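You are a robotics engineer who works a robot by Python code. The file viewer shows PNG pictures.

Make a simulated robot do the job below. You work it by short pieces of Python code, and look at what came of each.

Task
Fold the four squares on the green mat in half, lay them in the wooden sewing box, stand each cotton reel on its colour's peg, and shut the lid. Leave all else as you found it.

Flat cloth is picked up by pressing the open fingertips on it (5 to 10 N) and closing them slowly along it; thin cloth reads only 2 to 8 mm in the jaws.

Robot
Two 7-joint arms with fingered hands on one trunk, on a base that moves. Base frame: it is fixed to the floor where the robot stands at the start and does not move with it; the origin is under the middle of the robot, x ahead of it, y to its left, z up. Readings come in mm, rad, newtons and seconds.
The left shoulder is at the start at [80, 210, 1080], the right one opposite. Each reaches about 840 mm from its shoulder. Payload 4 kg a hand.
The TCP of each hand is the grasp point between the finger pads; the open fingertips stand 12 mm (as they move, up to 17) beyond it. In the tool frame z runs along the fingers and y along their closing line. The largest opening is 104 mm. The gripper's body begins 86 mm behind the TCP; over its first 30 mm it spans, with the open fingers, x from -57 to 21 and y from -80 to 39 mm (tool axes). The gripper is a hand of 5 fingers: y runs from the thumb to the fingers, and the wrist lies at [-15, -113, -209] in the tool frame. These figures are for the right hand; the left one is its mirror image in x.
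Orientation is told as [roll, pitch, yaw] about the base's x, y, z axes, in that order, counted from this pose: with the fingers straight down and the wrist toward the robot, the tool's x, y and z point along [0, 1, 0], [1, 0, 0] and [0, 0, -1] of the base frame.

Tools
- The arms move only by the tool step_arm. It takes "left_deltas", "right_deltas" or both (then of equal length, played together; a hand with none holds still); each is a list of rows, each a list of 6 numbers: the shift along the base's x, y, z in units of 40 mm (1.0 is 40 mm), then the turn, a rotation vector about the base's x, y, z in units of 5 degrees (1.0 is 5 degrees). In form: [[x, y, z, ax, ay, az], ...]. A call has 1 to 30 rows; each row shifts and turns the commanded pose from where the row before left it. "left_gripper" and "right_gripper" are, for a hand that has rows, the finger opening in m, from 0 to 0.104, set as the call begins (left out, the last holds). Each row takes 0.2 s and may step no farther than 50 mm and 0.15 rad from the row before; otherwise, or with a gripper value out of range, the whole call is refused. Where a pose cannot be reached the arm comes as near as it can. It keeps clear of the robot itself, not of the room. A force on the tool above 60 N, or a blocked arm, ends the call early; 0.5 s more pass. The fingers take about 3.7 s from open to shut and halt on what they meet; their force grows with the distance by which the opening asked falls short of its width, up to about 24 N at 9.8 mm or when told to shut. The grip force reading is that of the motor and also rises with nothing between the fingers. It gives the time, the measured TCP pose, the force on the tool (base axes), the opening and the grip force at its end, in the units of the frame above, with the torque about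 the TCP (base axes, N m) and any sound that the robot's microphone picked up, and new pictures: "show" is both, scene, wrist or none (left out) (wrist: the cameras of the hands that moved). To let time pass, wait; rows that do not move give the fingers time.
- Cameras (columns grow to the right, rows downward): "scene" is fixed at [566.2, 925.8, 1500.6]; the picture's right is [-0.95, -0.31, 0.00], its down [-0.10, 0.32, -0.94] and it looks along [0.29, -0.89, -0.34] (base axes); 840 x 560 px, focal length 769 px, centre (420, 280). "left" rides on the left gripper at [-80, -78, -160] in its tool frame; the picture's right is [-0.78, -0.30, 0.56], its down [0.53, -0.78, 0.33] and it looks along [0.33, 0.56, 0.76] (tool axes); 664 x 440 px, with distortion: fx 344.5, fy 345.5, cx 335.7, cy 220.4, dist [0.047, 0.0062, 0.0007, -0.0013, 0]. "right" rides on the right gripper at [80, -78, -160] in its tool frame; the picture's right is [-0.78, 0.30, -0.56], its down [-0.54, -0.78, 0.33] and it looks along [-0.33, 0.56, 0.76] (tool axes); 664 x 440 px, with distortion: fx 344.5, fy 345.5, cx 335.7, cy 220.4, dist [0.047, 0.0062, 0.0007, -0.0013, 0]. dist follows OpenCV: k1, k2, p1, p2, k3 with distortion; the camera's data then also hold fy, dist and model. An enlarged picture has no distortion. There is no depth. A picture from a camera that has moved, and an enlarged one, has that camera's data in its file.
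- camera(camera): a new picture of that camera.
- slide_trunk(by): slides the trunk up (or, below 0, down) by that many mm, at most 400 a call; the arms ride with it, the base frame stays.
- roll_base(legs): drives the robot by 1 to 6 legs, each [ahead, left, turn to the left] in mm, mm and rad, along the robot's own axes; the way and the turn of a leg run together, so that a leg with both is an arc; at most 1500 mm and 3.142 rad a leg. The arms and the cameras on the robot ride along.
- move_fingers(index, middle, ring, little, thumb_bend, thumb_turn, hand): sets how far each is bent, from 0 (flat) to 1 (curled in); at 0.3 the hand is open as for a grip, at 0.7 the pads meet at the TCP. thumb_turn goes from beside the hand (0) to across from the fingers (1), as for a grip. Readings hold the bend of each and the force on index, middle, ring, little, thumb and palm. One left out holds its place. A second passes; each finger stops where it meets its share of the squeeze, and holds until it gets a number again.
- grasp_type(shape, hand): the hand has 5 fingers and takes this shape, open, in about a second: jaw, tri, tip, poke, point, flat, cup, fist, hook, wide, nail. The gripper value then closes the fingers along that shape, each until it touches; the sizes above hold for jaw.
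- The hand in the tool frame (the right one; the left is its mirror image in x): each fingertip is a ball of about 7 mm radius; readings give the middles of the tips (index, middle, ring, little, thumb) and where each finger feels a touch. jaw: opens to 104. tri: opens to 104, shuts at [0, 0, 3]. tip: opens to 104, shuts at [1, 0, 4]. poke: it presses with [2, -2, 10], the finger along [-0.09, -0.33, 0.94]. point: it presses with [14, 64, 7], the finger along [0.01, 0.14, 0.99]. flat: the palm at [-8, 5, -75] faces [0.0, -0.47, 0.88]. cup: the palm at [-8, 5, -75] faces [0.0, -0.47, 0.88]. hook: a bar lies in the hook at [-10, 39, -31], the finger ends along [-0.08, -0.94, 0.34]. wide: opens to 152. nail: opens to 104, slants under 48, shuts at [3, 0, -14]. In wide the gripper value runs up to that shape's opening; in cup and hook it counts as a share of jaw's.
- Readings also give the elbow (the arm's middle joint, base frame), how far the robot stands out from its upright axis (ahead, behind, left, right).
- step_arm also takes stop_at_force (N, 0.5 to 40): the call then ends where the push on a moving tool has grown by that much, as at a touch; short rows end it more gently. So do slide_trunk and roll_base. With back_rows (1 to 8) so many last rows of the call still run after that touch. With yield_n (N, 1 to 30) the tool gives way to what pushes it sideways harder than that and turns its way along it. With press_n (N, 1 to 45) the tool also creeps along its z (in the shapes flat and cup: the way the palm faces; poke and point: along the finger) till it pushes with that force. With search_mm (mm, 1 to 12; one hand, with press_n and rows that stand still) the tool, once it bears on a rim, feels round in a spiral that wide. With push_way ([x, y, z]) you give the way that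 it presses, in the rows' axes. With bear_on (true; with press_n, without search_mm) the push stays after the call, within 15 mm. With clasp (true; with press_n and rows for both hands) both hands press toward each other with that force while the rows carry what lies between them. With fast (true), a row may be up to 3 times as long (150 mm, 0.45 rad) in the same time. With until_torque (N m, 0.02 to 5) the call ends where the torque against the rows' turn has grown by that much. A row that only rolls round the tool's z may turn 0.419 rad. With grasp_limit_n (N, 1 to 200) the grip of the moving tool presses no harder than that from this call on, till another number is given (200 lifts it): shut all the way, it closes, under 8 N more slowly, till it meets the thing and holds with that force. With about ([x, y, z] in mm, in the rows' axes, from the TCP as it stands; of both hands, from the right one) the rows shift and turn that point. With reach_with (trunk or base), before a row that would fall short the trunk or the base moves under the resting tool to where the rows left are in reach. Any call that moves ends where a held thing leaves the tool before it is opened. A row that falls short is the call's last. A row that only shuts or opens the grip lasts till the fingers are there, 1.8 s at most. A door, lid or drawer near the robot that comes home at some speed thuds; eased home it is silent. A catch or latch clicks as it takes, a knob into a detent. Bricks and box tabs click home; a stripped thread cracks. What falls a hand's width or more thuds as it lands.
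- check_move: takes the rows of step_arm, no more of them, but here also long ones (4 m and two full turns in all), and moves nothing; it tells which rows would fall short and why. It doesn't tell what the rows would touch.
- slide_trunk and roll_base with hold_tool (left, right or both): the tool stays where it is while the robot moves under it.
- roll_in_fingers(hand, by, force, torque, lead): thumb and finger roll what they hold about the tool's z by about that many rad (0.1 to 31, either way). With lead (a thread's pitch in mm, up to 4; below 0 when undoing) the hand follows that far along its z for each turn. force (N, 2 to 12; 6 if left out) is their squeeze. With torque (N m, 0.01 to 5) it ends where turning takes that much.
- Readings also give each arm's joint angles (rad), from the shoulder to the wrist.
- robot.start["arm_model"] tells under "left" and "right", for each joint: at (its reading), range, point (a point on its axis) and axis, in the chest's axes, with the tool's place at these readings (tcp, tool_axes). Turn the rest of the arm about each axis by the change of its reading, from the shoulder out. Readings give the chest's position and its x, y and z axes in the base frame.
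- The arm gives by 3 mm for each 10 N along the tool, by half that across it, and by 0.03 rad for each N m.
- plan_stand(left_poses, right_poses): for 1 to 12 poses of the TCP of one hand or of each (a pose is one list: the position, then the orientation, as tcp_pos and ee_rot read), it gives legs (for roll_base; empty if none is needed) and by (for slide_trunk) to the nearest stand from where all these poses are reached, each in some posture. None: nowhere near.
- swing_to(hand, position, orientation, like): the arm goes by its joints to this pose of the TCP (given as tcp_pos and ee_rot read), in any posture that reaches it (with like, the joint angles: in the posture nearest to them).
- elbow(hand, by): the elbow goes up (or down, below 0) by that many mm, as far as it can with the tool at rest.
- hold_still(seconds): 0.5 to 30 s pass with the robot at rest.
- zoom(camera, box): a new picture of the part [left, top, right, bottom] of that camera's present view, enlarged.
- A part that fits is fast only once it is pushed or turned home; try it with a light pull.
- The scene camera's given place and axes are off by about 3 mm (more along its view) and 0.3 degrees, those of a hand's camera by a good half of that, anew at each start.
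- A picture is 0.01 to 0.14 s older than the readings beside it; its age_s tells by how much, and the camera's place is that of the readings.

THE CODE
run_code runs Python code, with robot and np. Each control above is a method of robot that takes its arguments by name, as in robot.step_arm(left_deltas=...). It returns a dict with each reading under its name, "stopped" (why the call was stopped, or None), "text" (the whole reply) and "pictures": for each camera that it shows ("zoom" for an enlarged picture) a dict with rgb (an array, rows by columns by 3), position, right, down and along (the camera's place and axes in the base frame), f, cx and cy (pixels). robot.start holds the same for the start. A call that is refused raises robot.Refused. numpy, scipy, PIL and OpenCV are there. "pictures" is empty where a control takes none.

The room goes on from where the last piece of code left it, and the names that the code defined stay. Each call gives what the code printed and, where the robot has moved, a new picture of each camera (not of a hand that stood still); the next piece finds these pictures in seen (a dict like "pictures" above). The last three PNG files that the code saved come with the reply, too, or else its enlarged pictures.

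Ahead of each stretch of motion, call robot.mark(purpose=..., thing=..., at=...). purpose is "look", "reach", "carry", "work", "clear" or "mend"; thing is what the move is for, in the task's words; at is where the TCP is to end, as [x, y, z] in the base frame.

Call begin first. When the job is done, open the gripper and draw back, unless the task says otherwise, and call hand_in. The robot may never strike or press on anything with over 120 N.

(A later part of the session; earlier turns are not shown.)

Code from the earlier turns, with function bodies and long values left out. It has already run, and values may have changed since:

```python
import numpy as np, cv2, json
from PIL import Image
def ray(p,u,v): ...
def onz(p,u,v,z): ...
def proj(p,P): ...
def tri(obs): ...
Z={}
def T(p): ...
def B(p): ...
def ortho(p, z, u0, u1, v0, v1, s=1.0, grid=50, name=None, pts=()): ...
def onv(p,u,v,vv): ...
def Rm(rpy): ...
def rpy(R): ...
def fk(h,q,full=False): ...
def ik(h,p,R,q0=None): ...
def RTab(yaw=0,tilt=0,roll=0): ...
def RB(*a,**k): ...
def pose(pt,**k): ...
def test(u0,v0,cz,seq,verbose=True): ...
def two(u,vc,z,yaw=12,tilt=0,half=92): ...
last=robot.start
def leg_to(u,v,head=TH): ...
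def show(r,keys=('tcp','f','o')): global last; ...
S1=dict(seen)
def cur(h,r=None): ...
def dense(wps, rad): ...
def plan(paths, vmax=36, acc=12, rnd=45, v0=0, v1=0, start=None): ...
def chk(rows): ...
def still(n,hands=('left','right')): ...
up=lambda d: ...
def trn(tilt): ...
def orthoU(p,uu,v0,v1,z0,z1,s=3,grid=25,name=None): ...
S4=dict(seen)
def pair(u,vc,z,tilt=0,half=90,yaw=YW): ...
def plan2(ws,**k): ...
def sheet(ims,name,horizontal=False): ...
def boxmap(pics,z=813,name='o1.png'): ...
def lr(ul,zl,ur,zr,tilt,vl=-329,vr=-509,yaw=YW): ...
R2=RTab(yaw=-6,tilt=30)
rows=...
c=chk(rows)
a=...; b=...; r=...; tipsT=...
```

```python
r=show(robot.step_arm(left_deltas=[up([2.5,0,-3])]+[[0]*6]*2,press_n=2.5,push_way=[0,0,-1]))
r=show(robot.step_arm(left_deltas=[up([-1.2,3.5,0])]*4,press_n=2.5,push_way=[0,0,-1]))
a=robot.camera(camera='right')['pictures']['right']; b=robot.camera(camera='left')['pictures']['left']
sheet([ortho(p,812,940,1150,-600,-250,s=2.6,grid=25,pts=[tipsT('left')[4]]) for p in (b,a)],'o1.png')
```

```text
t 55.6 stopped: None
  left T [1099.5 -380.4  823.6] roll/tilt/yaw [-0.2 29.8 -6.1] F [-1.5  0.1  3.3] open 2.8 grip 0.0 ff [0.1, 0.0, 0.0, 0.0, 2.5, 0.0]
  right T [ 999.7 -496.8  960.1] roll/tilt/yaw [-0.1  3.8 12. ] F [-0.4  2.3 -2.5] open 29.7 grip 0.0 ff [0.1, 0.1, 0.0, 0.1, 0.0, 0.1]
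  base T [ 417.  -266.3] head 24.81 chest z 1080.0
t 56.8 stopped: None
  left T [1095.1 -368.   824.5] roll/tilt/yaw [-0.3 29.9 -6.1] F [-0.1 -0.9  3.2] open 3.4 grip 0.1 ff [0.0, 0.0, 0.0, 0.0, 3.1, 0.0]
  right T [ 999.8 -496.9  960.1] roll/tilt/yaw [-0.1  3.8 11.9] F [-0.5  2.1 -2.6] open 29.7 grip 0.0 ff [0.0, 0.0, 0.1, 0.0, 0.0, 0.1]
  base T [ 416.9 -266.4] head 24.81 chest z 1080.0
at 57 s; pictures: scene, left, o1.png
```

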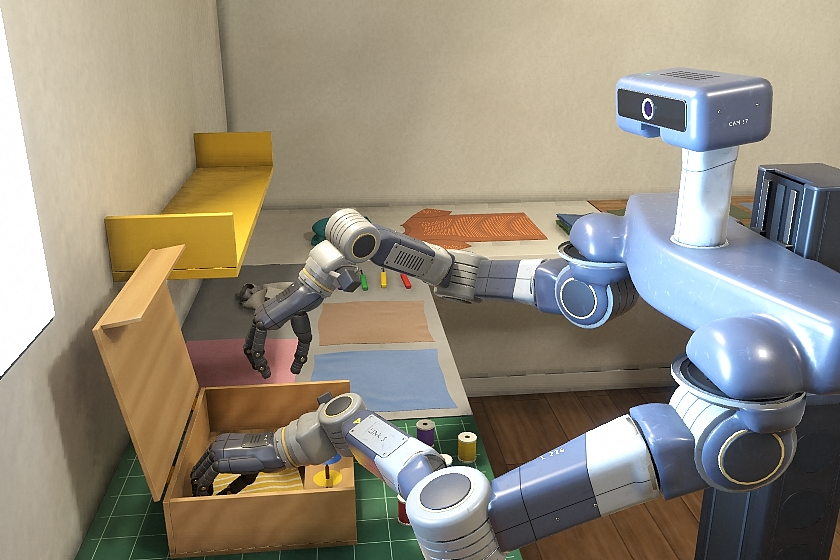

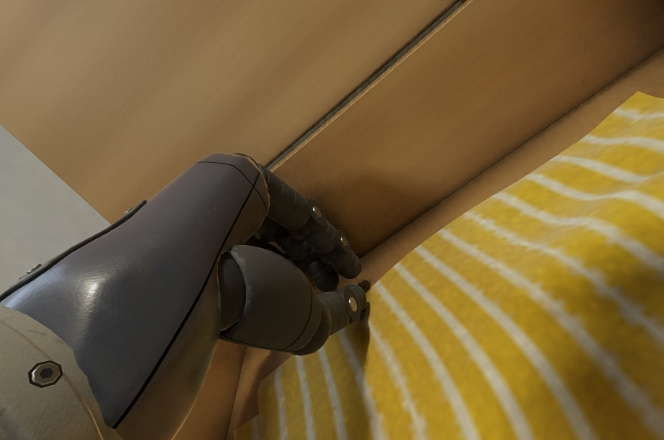

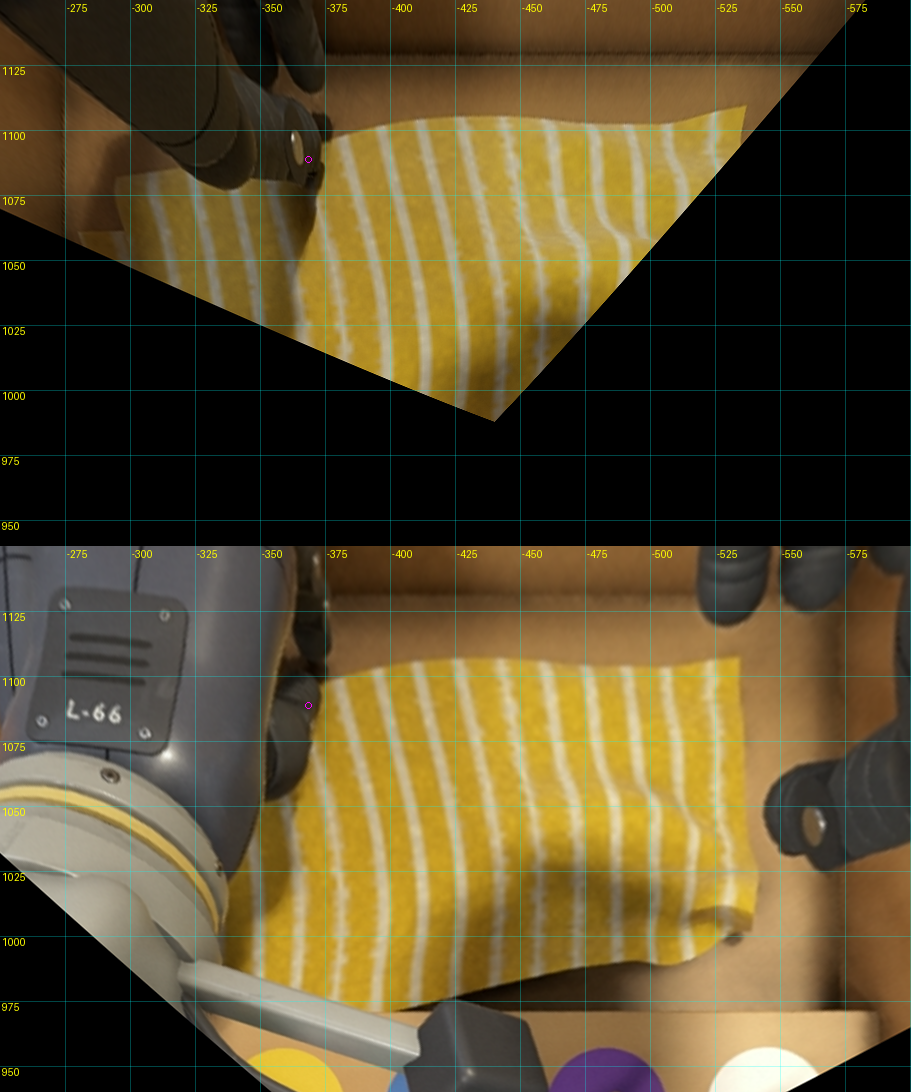

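```python
r=show(robot.step_arm(left_deltas=[up([-2.5,2.5,0])]*3,press_n=2.5,push_way=[0,0,-1]))
a=robot.camera(camera='right')['pictures']['right']; b=robot.camera(camera='left')['pictures']['left']
sheet([ortho(p,812,940,1150,-600,-250,s=2.6,grid=25,pts=[tipsT('left')[4]]) for p in (b,a)],'o1.png')
# can the hands pinch side by side with less yaw?
for yaw,roll,half in [(0,0,92),(4,0,92),(8,0,92),(0,5,92),(0,8,92),(3,5,92)]:
    ws=[(([1060,-112+92,1000],RTab(yaw=-12)),([1060,-112-92,1000],RTab(yaw=12))),(([1105,-112+half,900],RTab(yaw=-yaw,roll=-roll)),([1105,-112-half,900],RTab(yaw=yaw,roll=roll)))]
    ws=[(([1070,-350,960],RTab(yaw=-12,tilt=10)),([1000,-520,1000],RTab(yaw=12)))]+ws
    print(yaw,roll,half,robot.check_move(**plan2(ws,vmax=48,acc=30))['text'].split('\n')[0][:200])
```

```text
t 57.9 stopped: None
  left T [1088.  -360.1  824.5] roll/tilt/yaw [-0.2 29.9 -6.1] F [-0.1 -1.4  2.5] open 4.2 grip 0.1 ff [0.0, 0.1, 0.1, 0.0, 3.5, 0.0]
  right T [ 999.7 -496.9  960.1] roll/tilt/yaw [-0.1  3.8 11.9] F [-0.6  2.1 -2.6] open 29.7 grip 0.0 ff [0.1, 0.1, 0.1, 0.1, 0.0, 0.1]
  base T [ 417.  -266.3] head 24.81 chest z 1080.0
0 0 92 every row is in reach
4 0 92 every row is in reach
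8 0 92 every row is in reach
0 5 92 every row is in reach
0 8 92 every row is in reach
3 5 92 every row is in reach
at 58 s; pictures: scene, left, o1.png
```

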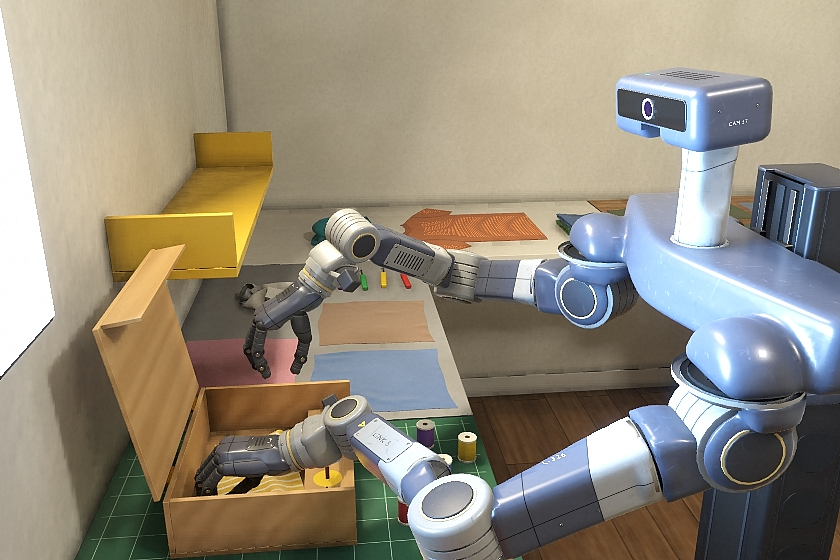

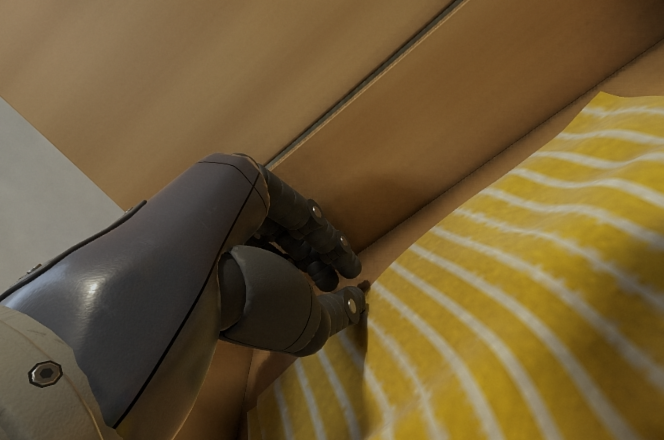

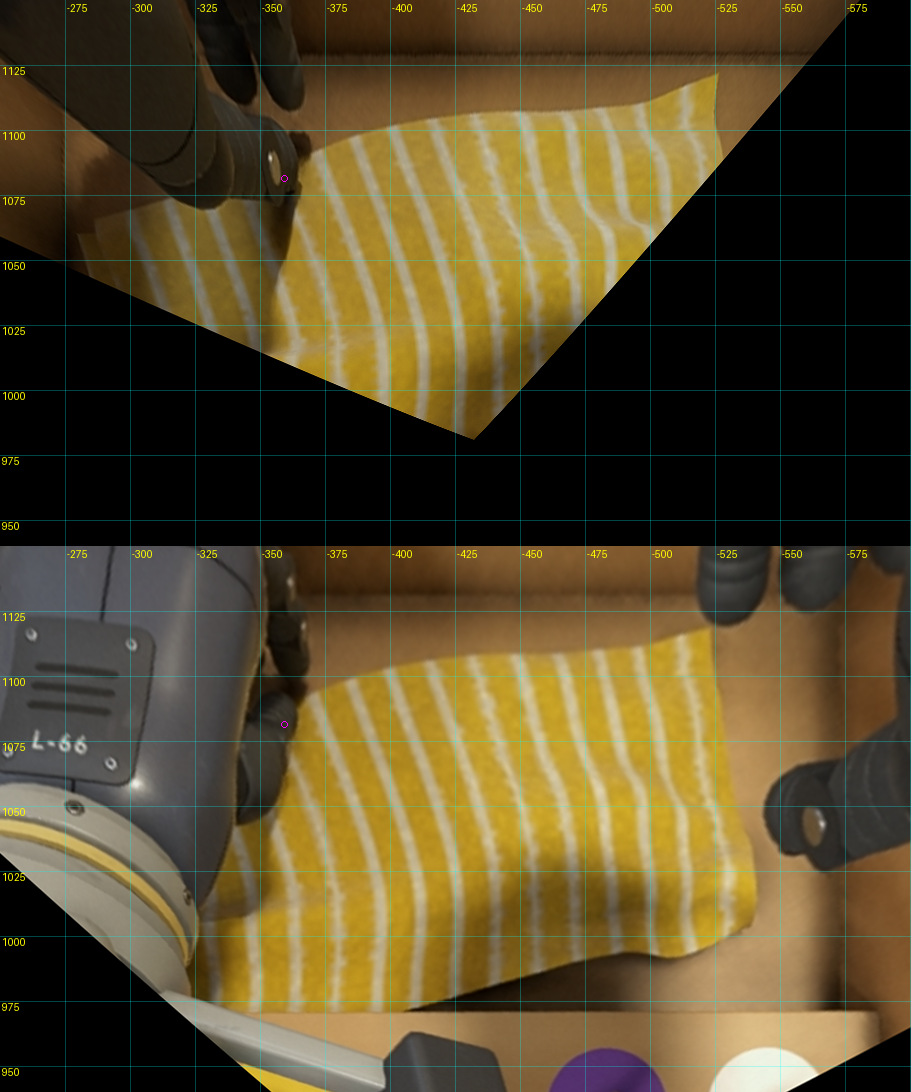

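```python
sheet([ortho(p,803,960,1260,-270,50,s=2.6,grid=25) for p in (S1['left'],S4['left'])],'o1.png',True)
sheet([ortho(p,803,960,1260,-270,50,s=2.6,grid=25) for p in (S4['right'],S1['right'])],'o2.png',True)
```

```text
at 58 s; pictures: o1.png, o2.png
```

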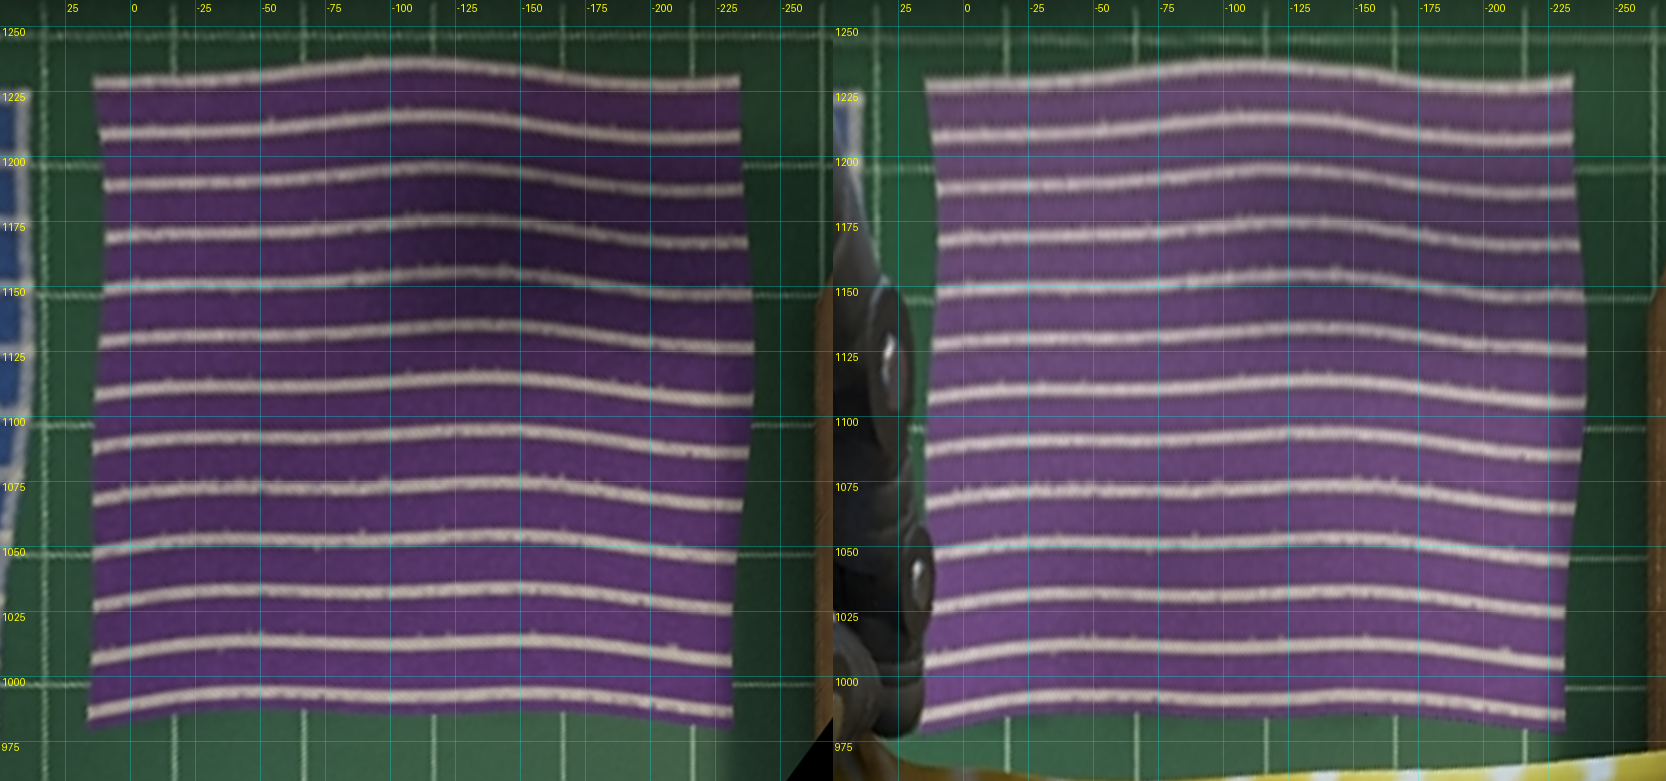

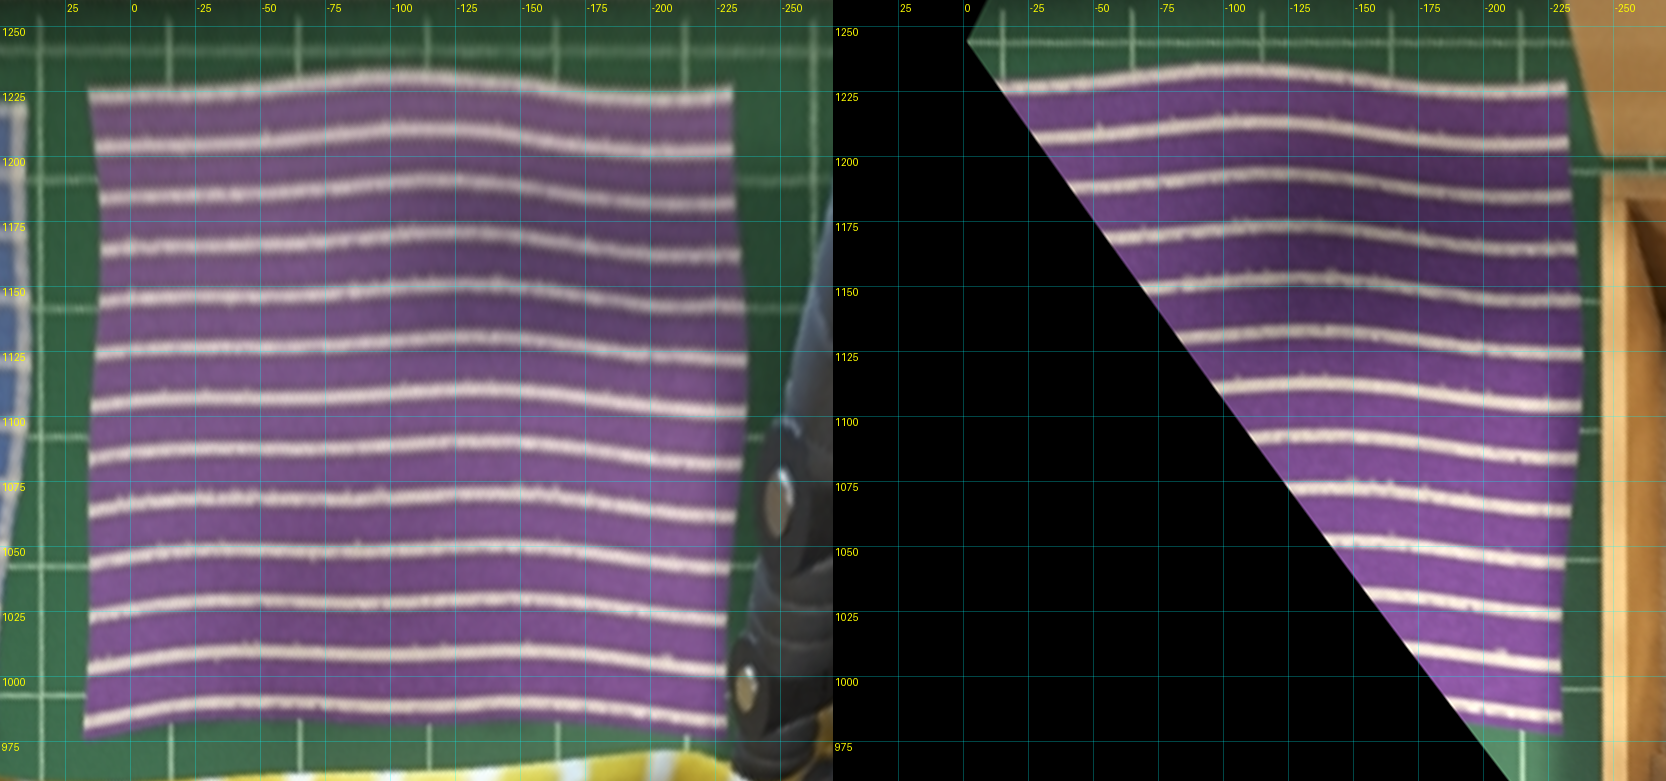

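```python
YW=9
RL,RR=RTab(yaw=-YW,tilt=0.7),RTab(yaw=YW,tilt=0.7)
rows=plan({'left':[([1075,-358,935],RTab(yaw=-8,tilt=20)),([1080,-230,955],RTab(yaw=-YW,tilt=8))],'right':[([1000,-497,960],RTab(yaw=12,tilt=4)),([1015,-460,965],RTab(yaw=YW,tilt=3))]},vmax=36,acc=10,rnd=45)
c=chk(rows)
if 'every row is in reach' in c['text']:
    robot.mark(purpose='reach',thing='purple square',at=B([1103.5,-200,812]).tolist())
    r=show(robot.step_arm(**rows,left_gripper=0.05,right_gripper=0.05,show='wrist'))
    boxmap([r['pictures']['right']])
    Z['a']=robot.zoom(camera='right',box=[0,60,400,380])['pictures']['zoom']; Image.fromarray(Z['a']['rgb']).save('z.png')
```

```text
check: 10 rows: every row is in reach
left fingertips at the last pose, as now bent (base frame): [[1090.0, 232.0, 951.0], [1085.0, 248.0, 951.0], [1081.0, 265.0, 955.0], [1077.0, 278.0, 967.0], [1070.0, 233.0, 949.0]]
right fingertips at the last pose, as now bent (base frame): [[1130.0, 16.0, 962.0], [1139.0, 1.0, 962.0], [1149.0, -12.0, 965.0], [1158.0, -23.0, 978.0], [1096.0, -14.0, 960.0]]
t 60.8 stopped: None
  left T [1080.3 -229.4  953.6] roll/tilt/yaw [ 0.   8.1 -8.9] F [ 0.4 -0.8 -1.1] open 51.0 grip 0.0 ff [0.0, 0.0, 0.1, 0.1, 0.1, 0.0]
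  right T [1014.9 -459.8  965. ] roll/tilt/yaw [0. 3. 9.] F [ 0.2  0.6 -0.4] open 48.2 grip 0.1 ff [0.1, 0.0, 0.0, 0.0, 0.0, 0.1]
  base T [ 417.  -266.3] head 24.81 chest z 1080.2
at 61 s; pictures: scene, right, left, o1.png, z.png
```

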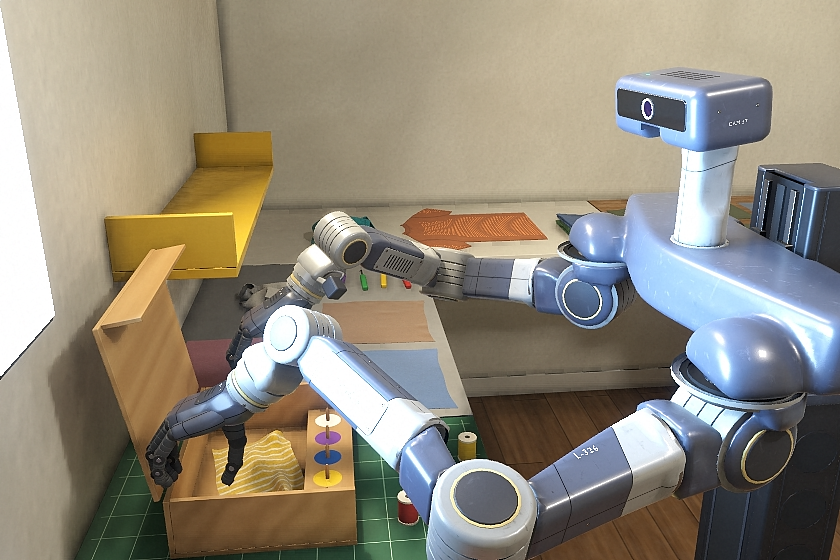

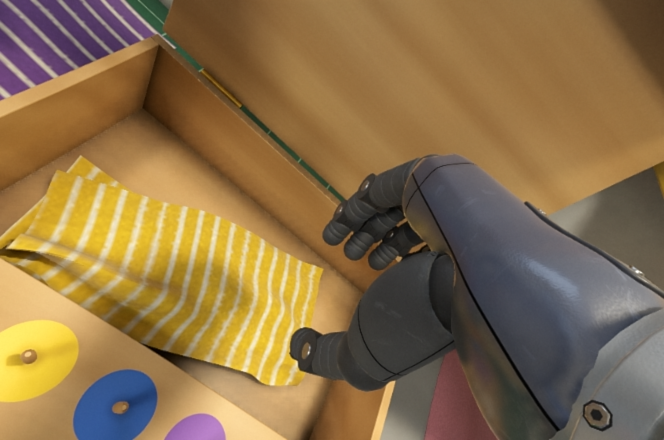

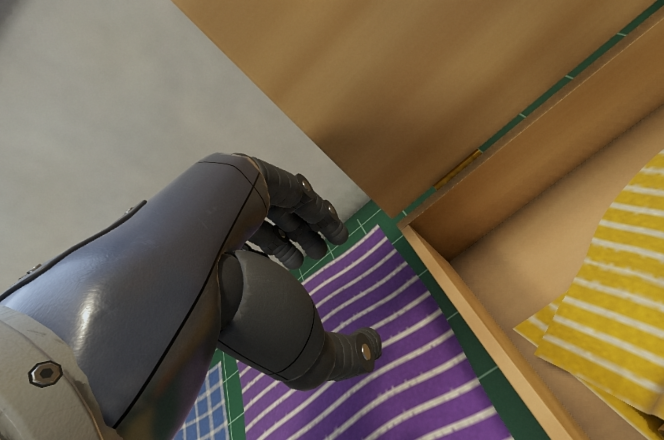

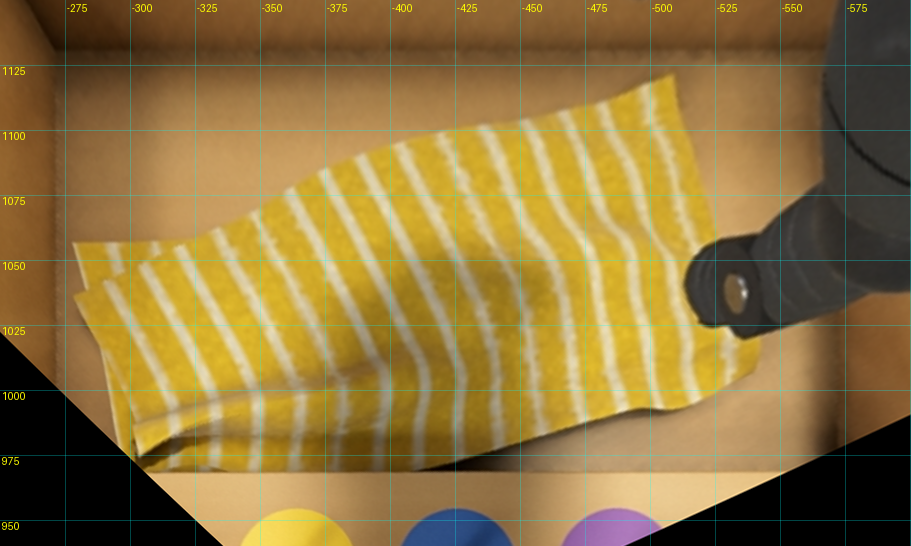

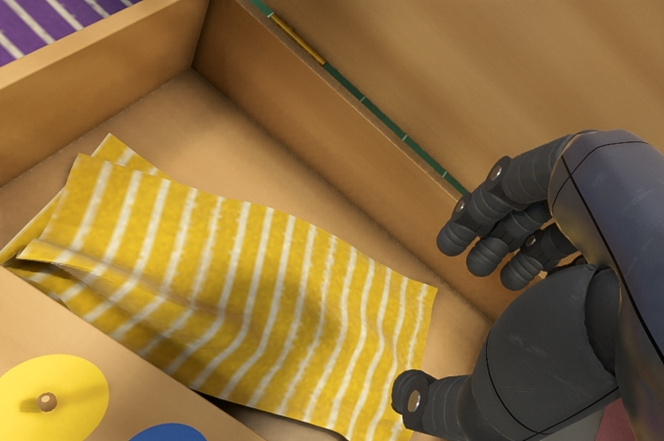

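```python
S8=dict(seen)
Z['a']=robot.zoom(camera='right',box=[0,140,210,320])['pictures']['zoom']
Z['b']=robot.zoom(camera='scene',box=[195,410,335,503])['pictures']['zoom']
Z['c']=robot.zoom(camera='left',box=[470,270,664,440])['pictures']['zoom']
```

```text
at 61 s; pictures: 097_zoom.png, 098_zoom.png, 099_zoom.png
```

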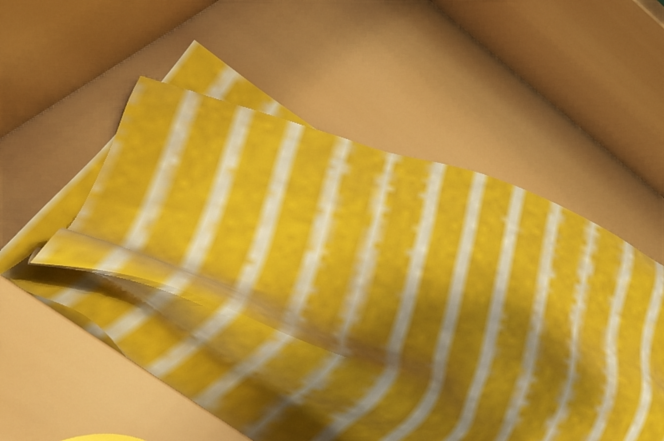

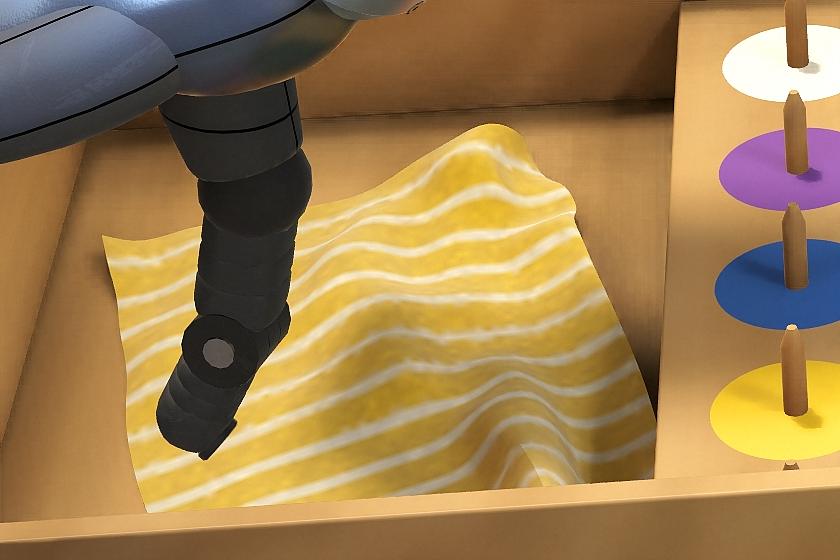

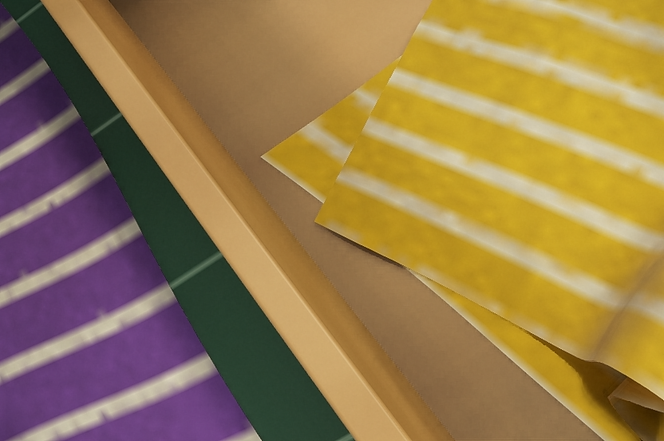

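```python
R2=RTab(yaw=6,tilt=26)
rows=plan({'right':[([1040,-325,885],R2),([1040,-314,834],R2)]},vmax=26,acc=7,rnd=[35])
c=chk(rows)
if 'every row is in reach' in c['text']:
    robot.mark(purpose='mend',thing='yellow square',at=B([1092,-320,825]).tolist())
    r=show(robot.step_arm(**rows,right_gripper=0.012))
    r=show(robot.step_arm(right_deltas=[up([0,0,-4])]+[[0]*6]*2,press_n=2.5,push_way=[0,0,-1]))
    print(tipsT('right'))
```

```text
check: 12 rows: every row is in reach
right fingertips at the last pose, as now bent (base frame): [[1101.0, 162.0, 844.0], [1109.0, 148.0, 844.0], [1118.0, 133.0, 847.0], [1122.0, 118.0, 860.0], [1053.0, 127.0, 816.0]]
t 64.3 stopped: None
  left T [1080.3 -229.1  953.6] roll/tilt/yaw [-0.1  8.1 -8.9] F [-0.2 -0.8  0. ] open 51.0 grip 0.0 ff [0.0, 0.1, 0.0, 0.0, 0.0, 0.1]
  right T [1040.  -314.3  833.7] roll/tilt/yaw [-0.2 26.   6.3] F [ 1.3  2.6 -1.6] open 10.4 grip 0.0 ff [0.0, 0.1, 0.0, 0.0, 0.1, 0.0]
  base T [ 417.  -266.3] head 24.81 chest z 1080.3
t 65.4 stopped: None
  left T [1080.  -229.   953.3] roll/tilt/yaw [-0.1  8.1 -8.9] F [-0.8 -0.8 -0.2] open 51.0 grip 0.1 ff [0.0, 0.1, 0.0, 0.0, 0.1, 0.0]
  right T [1039.9 -314.1  826.3] roll/tilt/yaw [-0.2 26.   6.3] F [0.4 2.4 1.2] open 11.8 grip 0.0 ff [0.1, 0.1, 0.0, 0.0, 0.1, 0.1]
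  base T [ 417.  -266.3] head 24.81 chest z 1080.3
[[1052.99 -306.08  828.83]
 [1054.03 -323.88  828.44]
 [1055.1  -340.35  832.25]
 [1053.66 -354.96  844.39]
 [1029.73 -315.69  818.17]]
at 65 s; pictures: scene, right
```

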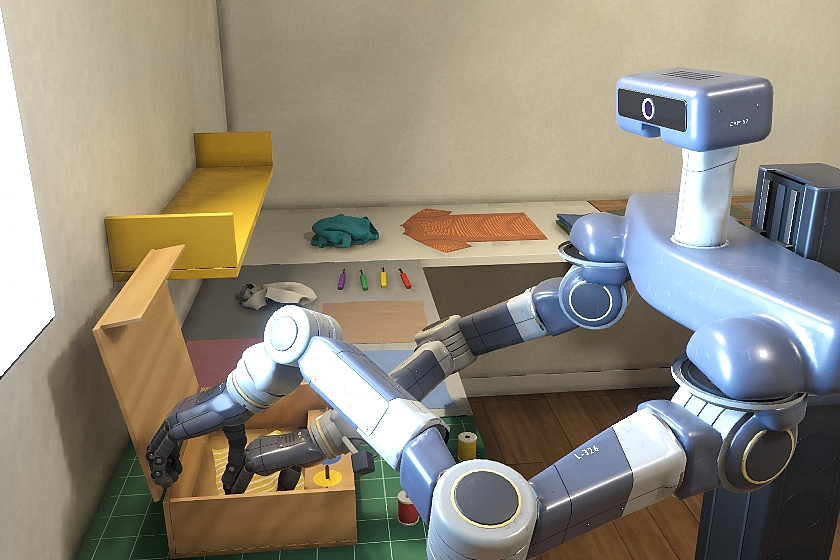

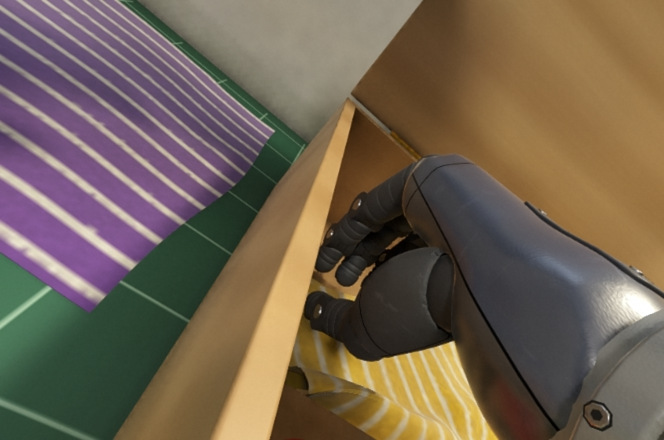

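```python
r=show(robot.step_arm(right_deltas=[up([4,-.5,0])]+[up([7,-1,0])]*6+[up([4,-.5,0])],press_n=3,push_way=[0,0,-1]))
b=robot.camera(camera='left')['pictures']['left']
Z['b']=robot.zoom(camera='scene',box=[195,410,335,503])['pictures']['zoom']
Image.fromarray(b['rgb']).save('l.png');Image.fromarray(Z['b']['rgb']).save('z.png')
```

```text
t 67.5 stopped: None
  left T [1079.5 -229.   953.6] roll/tilt/yaw [-0.1  8.1 -8.9] F [-0.2 -0.6  0.1] open 51.0 grip 0.1 ff [0.0, 0.1, 0.1, 0.0, 0.0, 0.0]
  right T [1089.7 -321.3  827.3] roll/tilt/yaw [-0.2 26.   6.3] F [-1.9  1.3  4.5] open 9.8 grip 0.0 ff [0.0, 0.0, 0.0, 0.1, 0.3, 0.1]
  base T [ 417.  -266.3] head 24.81 chest z 1080.4
at 68 s; pictures: scene, right, l.png, z.png
```

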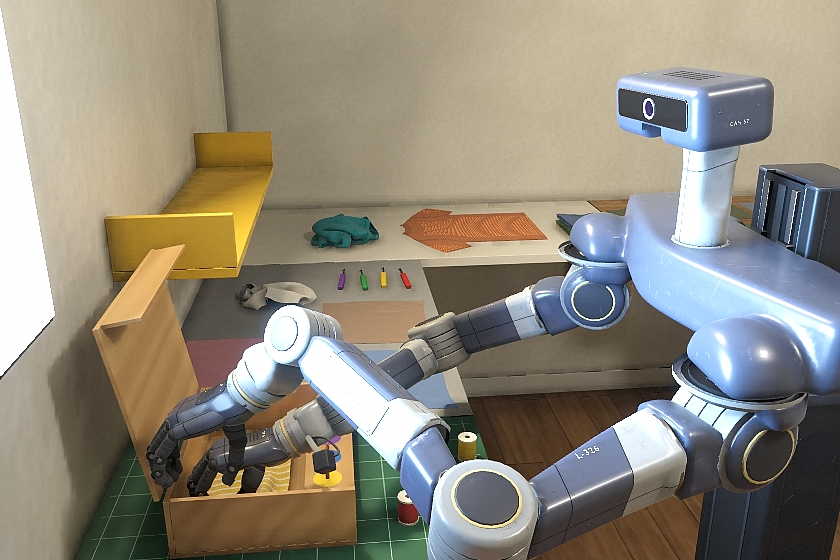

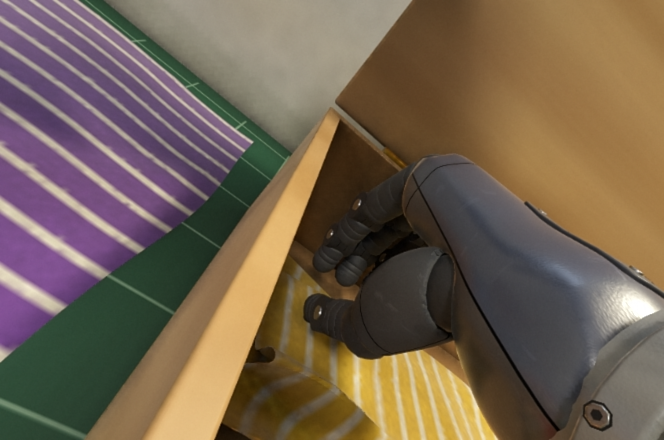

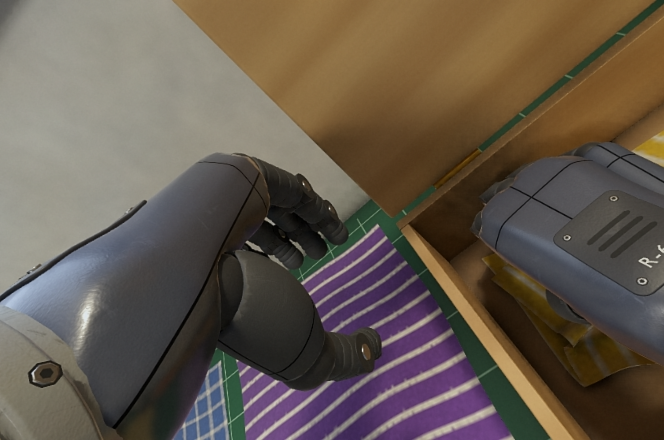

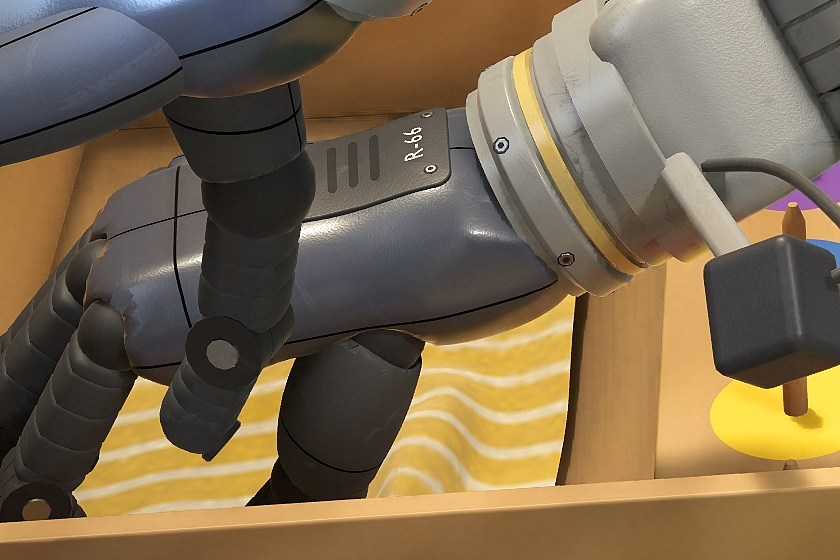

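```python
Z['c']=robot.zoom(camera='left',box=[460,230,664,400])['pictures']['zoom']
Z['d']=robot.zoom(camera='right',box=[200,250,460,440])['pictures']['zoom']
def bright(p,g=1.8):
    q=dict(p); q['rgb']=(255*(p['rgb']/255.)**(1/g)).astype(np.uint8); return q
Image.fromarray(bright(Z['c'])['rgb']).save('l.png');Image.fromarray(bright(Z['d'])['rgb']).save('r.png')
boxmap([bright(Z['c']),bright(Z['d']),Z['b']])
```

```text
at 68 s; pictures: l.png, r.png, o1.png
```

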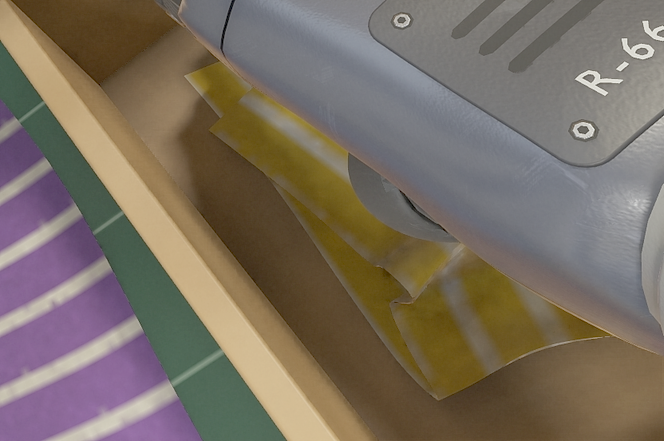

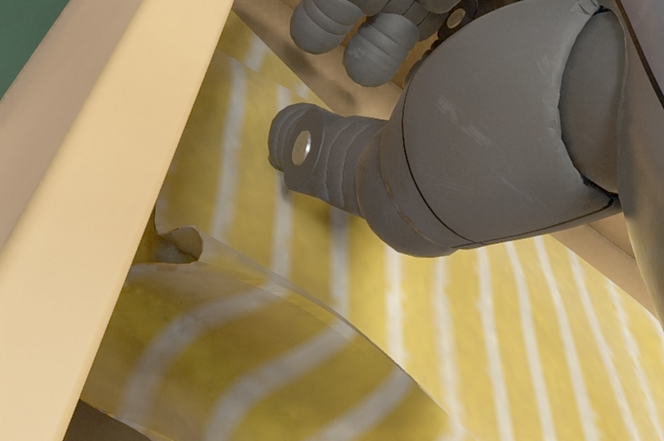

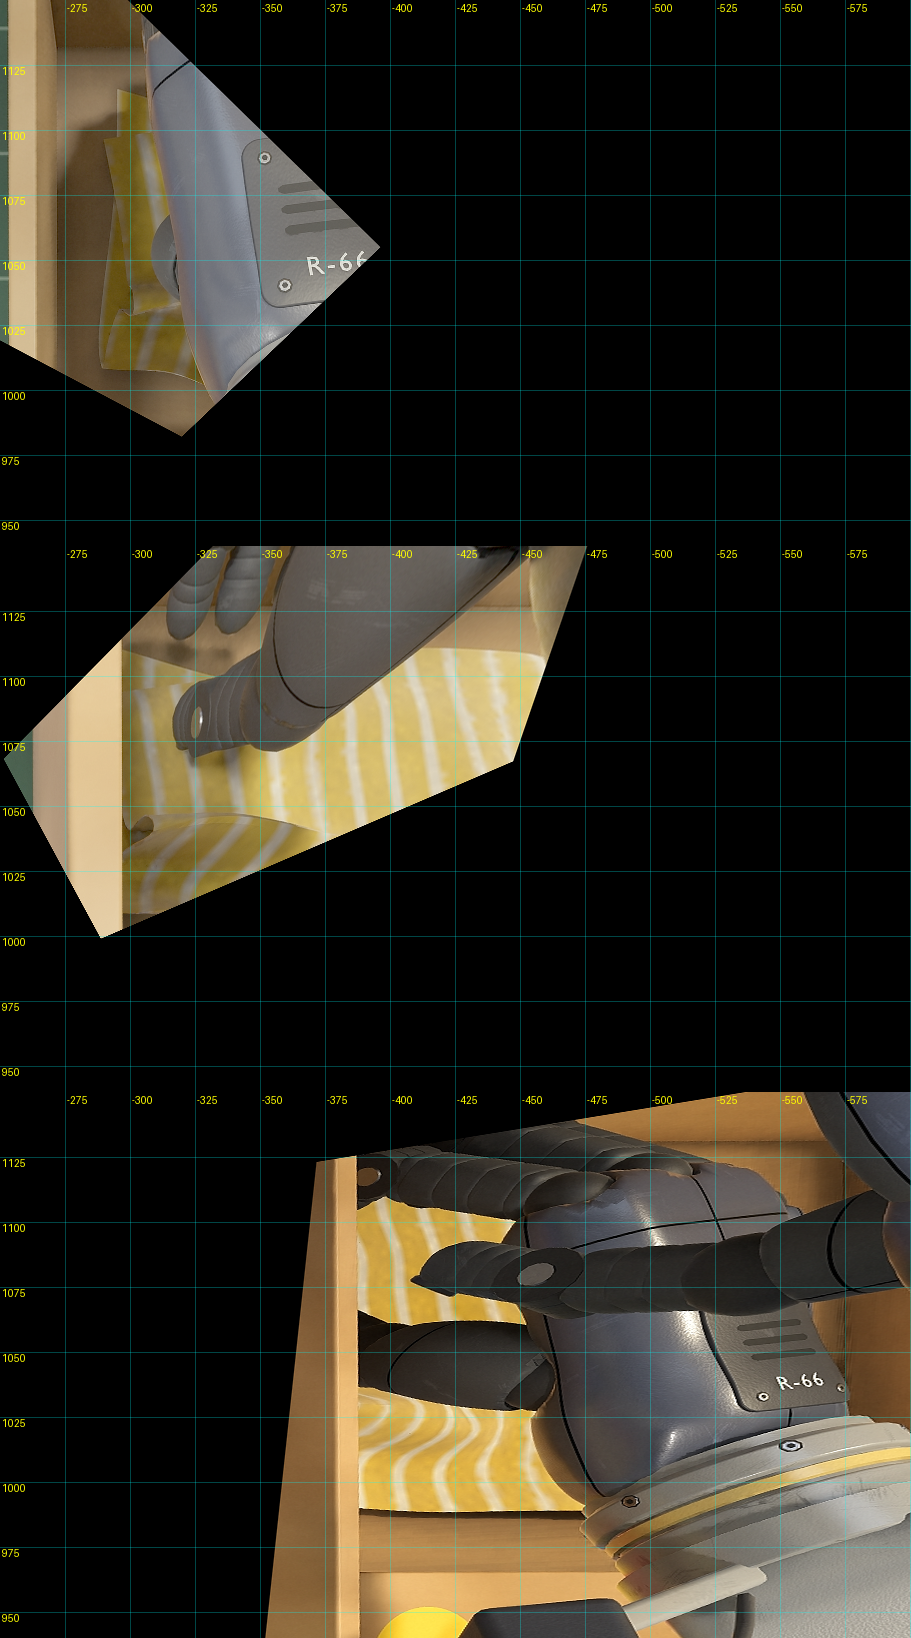

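```python
robot.mark(purpose='reach',thing='purple square',at=B([1103.5,-200,812]).tolist())
pl,Rl=cur('left'); pr,Rr=cur('right')
rows=plan({'left':[(pl+[2,30,0],Rl),([1090,-90,945],RTab(yaw=-YW,tilt=5))],'right':[(pr+[0,0,32],Rr),([1062,-312,925],RTab(yaw=YW,tilt=15))]},vmax=36,acc=10,rnd=10,v1=20)
c=chk(rows)
if 'every row is in reach' in c['text']:
    r=show(robot.step_arm(**rows,show='both'))
    S9=r['pictures']; boxmap([S9['right'],robot.zoom(camera='scene',box=[195,410,335,503])['pictures']['zoom']])
```

```text
check: 6 rows: every row is in reach
left fingertips at the last pose, as now bent (base frame): [[1064.0, 369.0, 944.0], [1059.0, 385.0, 944.0], [1055.0, 402.0, 948.0], [1052.0, 416.0, 961.0], [1000.0, 358.0, 939.0]]
right fingertips at the last pose, as now bent (base frame): [[1105.0, 166.0, 922.0], [1114.0, 151.0, 921.0], [1124.0, 137.0, 926.0], [1131.0, 124.0, 938.0], [1087.0, 147.0, 915.0]]
t 69.9 stopped: None
  left T [1090.7  -90.7  944.7] roll/tilt/yaw [-0.1  5.  -9. ] F [ 1.  -0.9 -0.1] open 51.0 grip 0.0 ff [0.0, 0.0, 0.2, 0.0, 0.0, 0.1]
  right T [1063.5 -312.4  921.9] roll/tilt/yaw [ 0.2 14.8  8.7] F [-0.6  2.3  0.5] open 12.0 grip 0.1 ff [0.0, 0.0, 0.0, 0.1, 0.0, 0.0]
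  base T [ 417.  -266.3] head 24.81 chest z 1080.3
at 70 s; pictures: scene, right, left, o1.png
```

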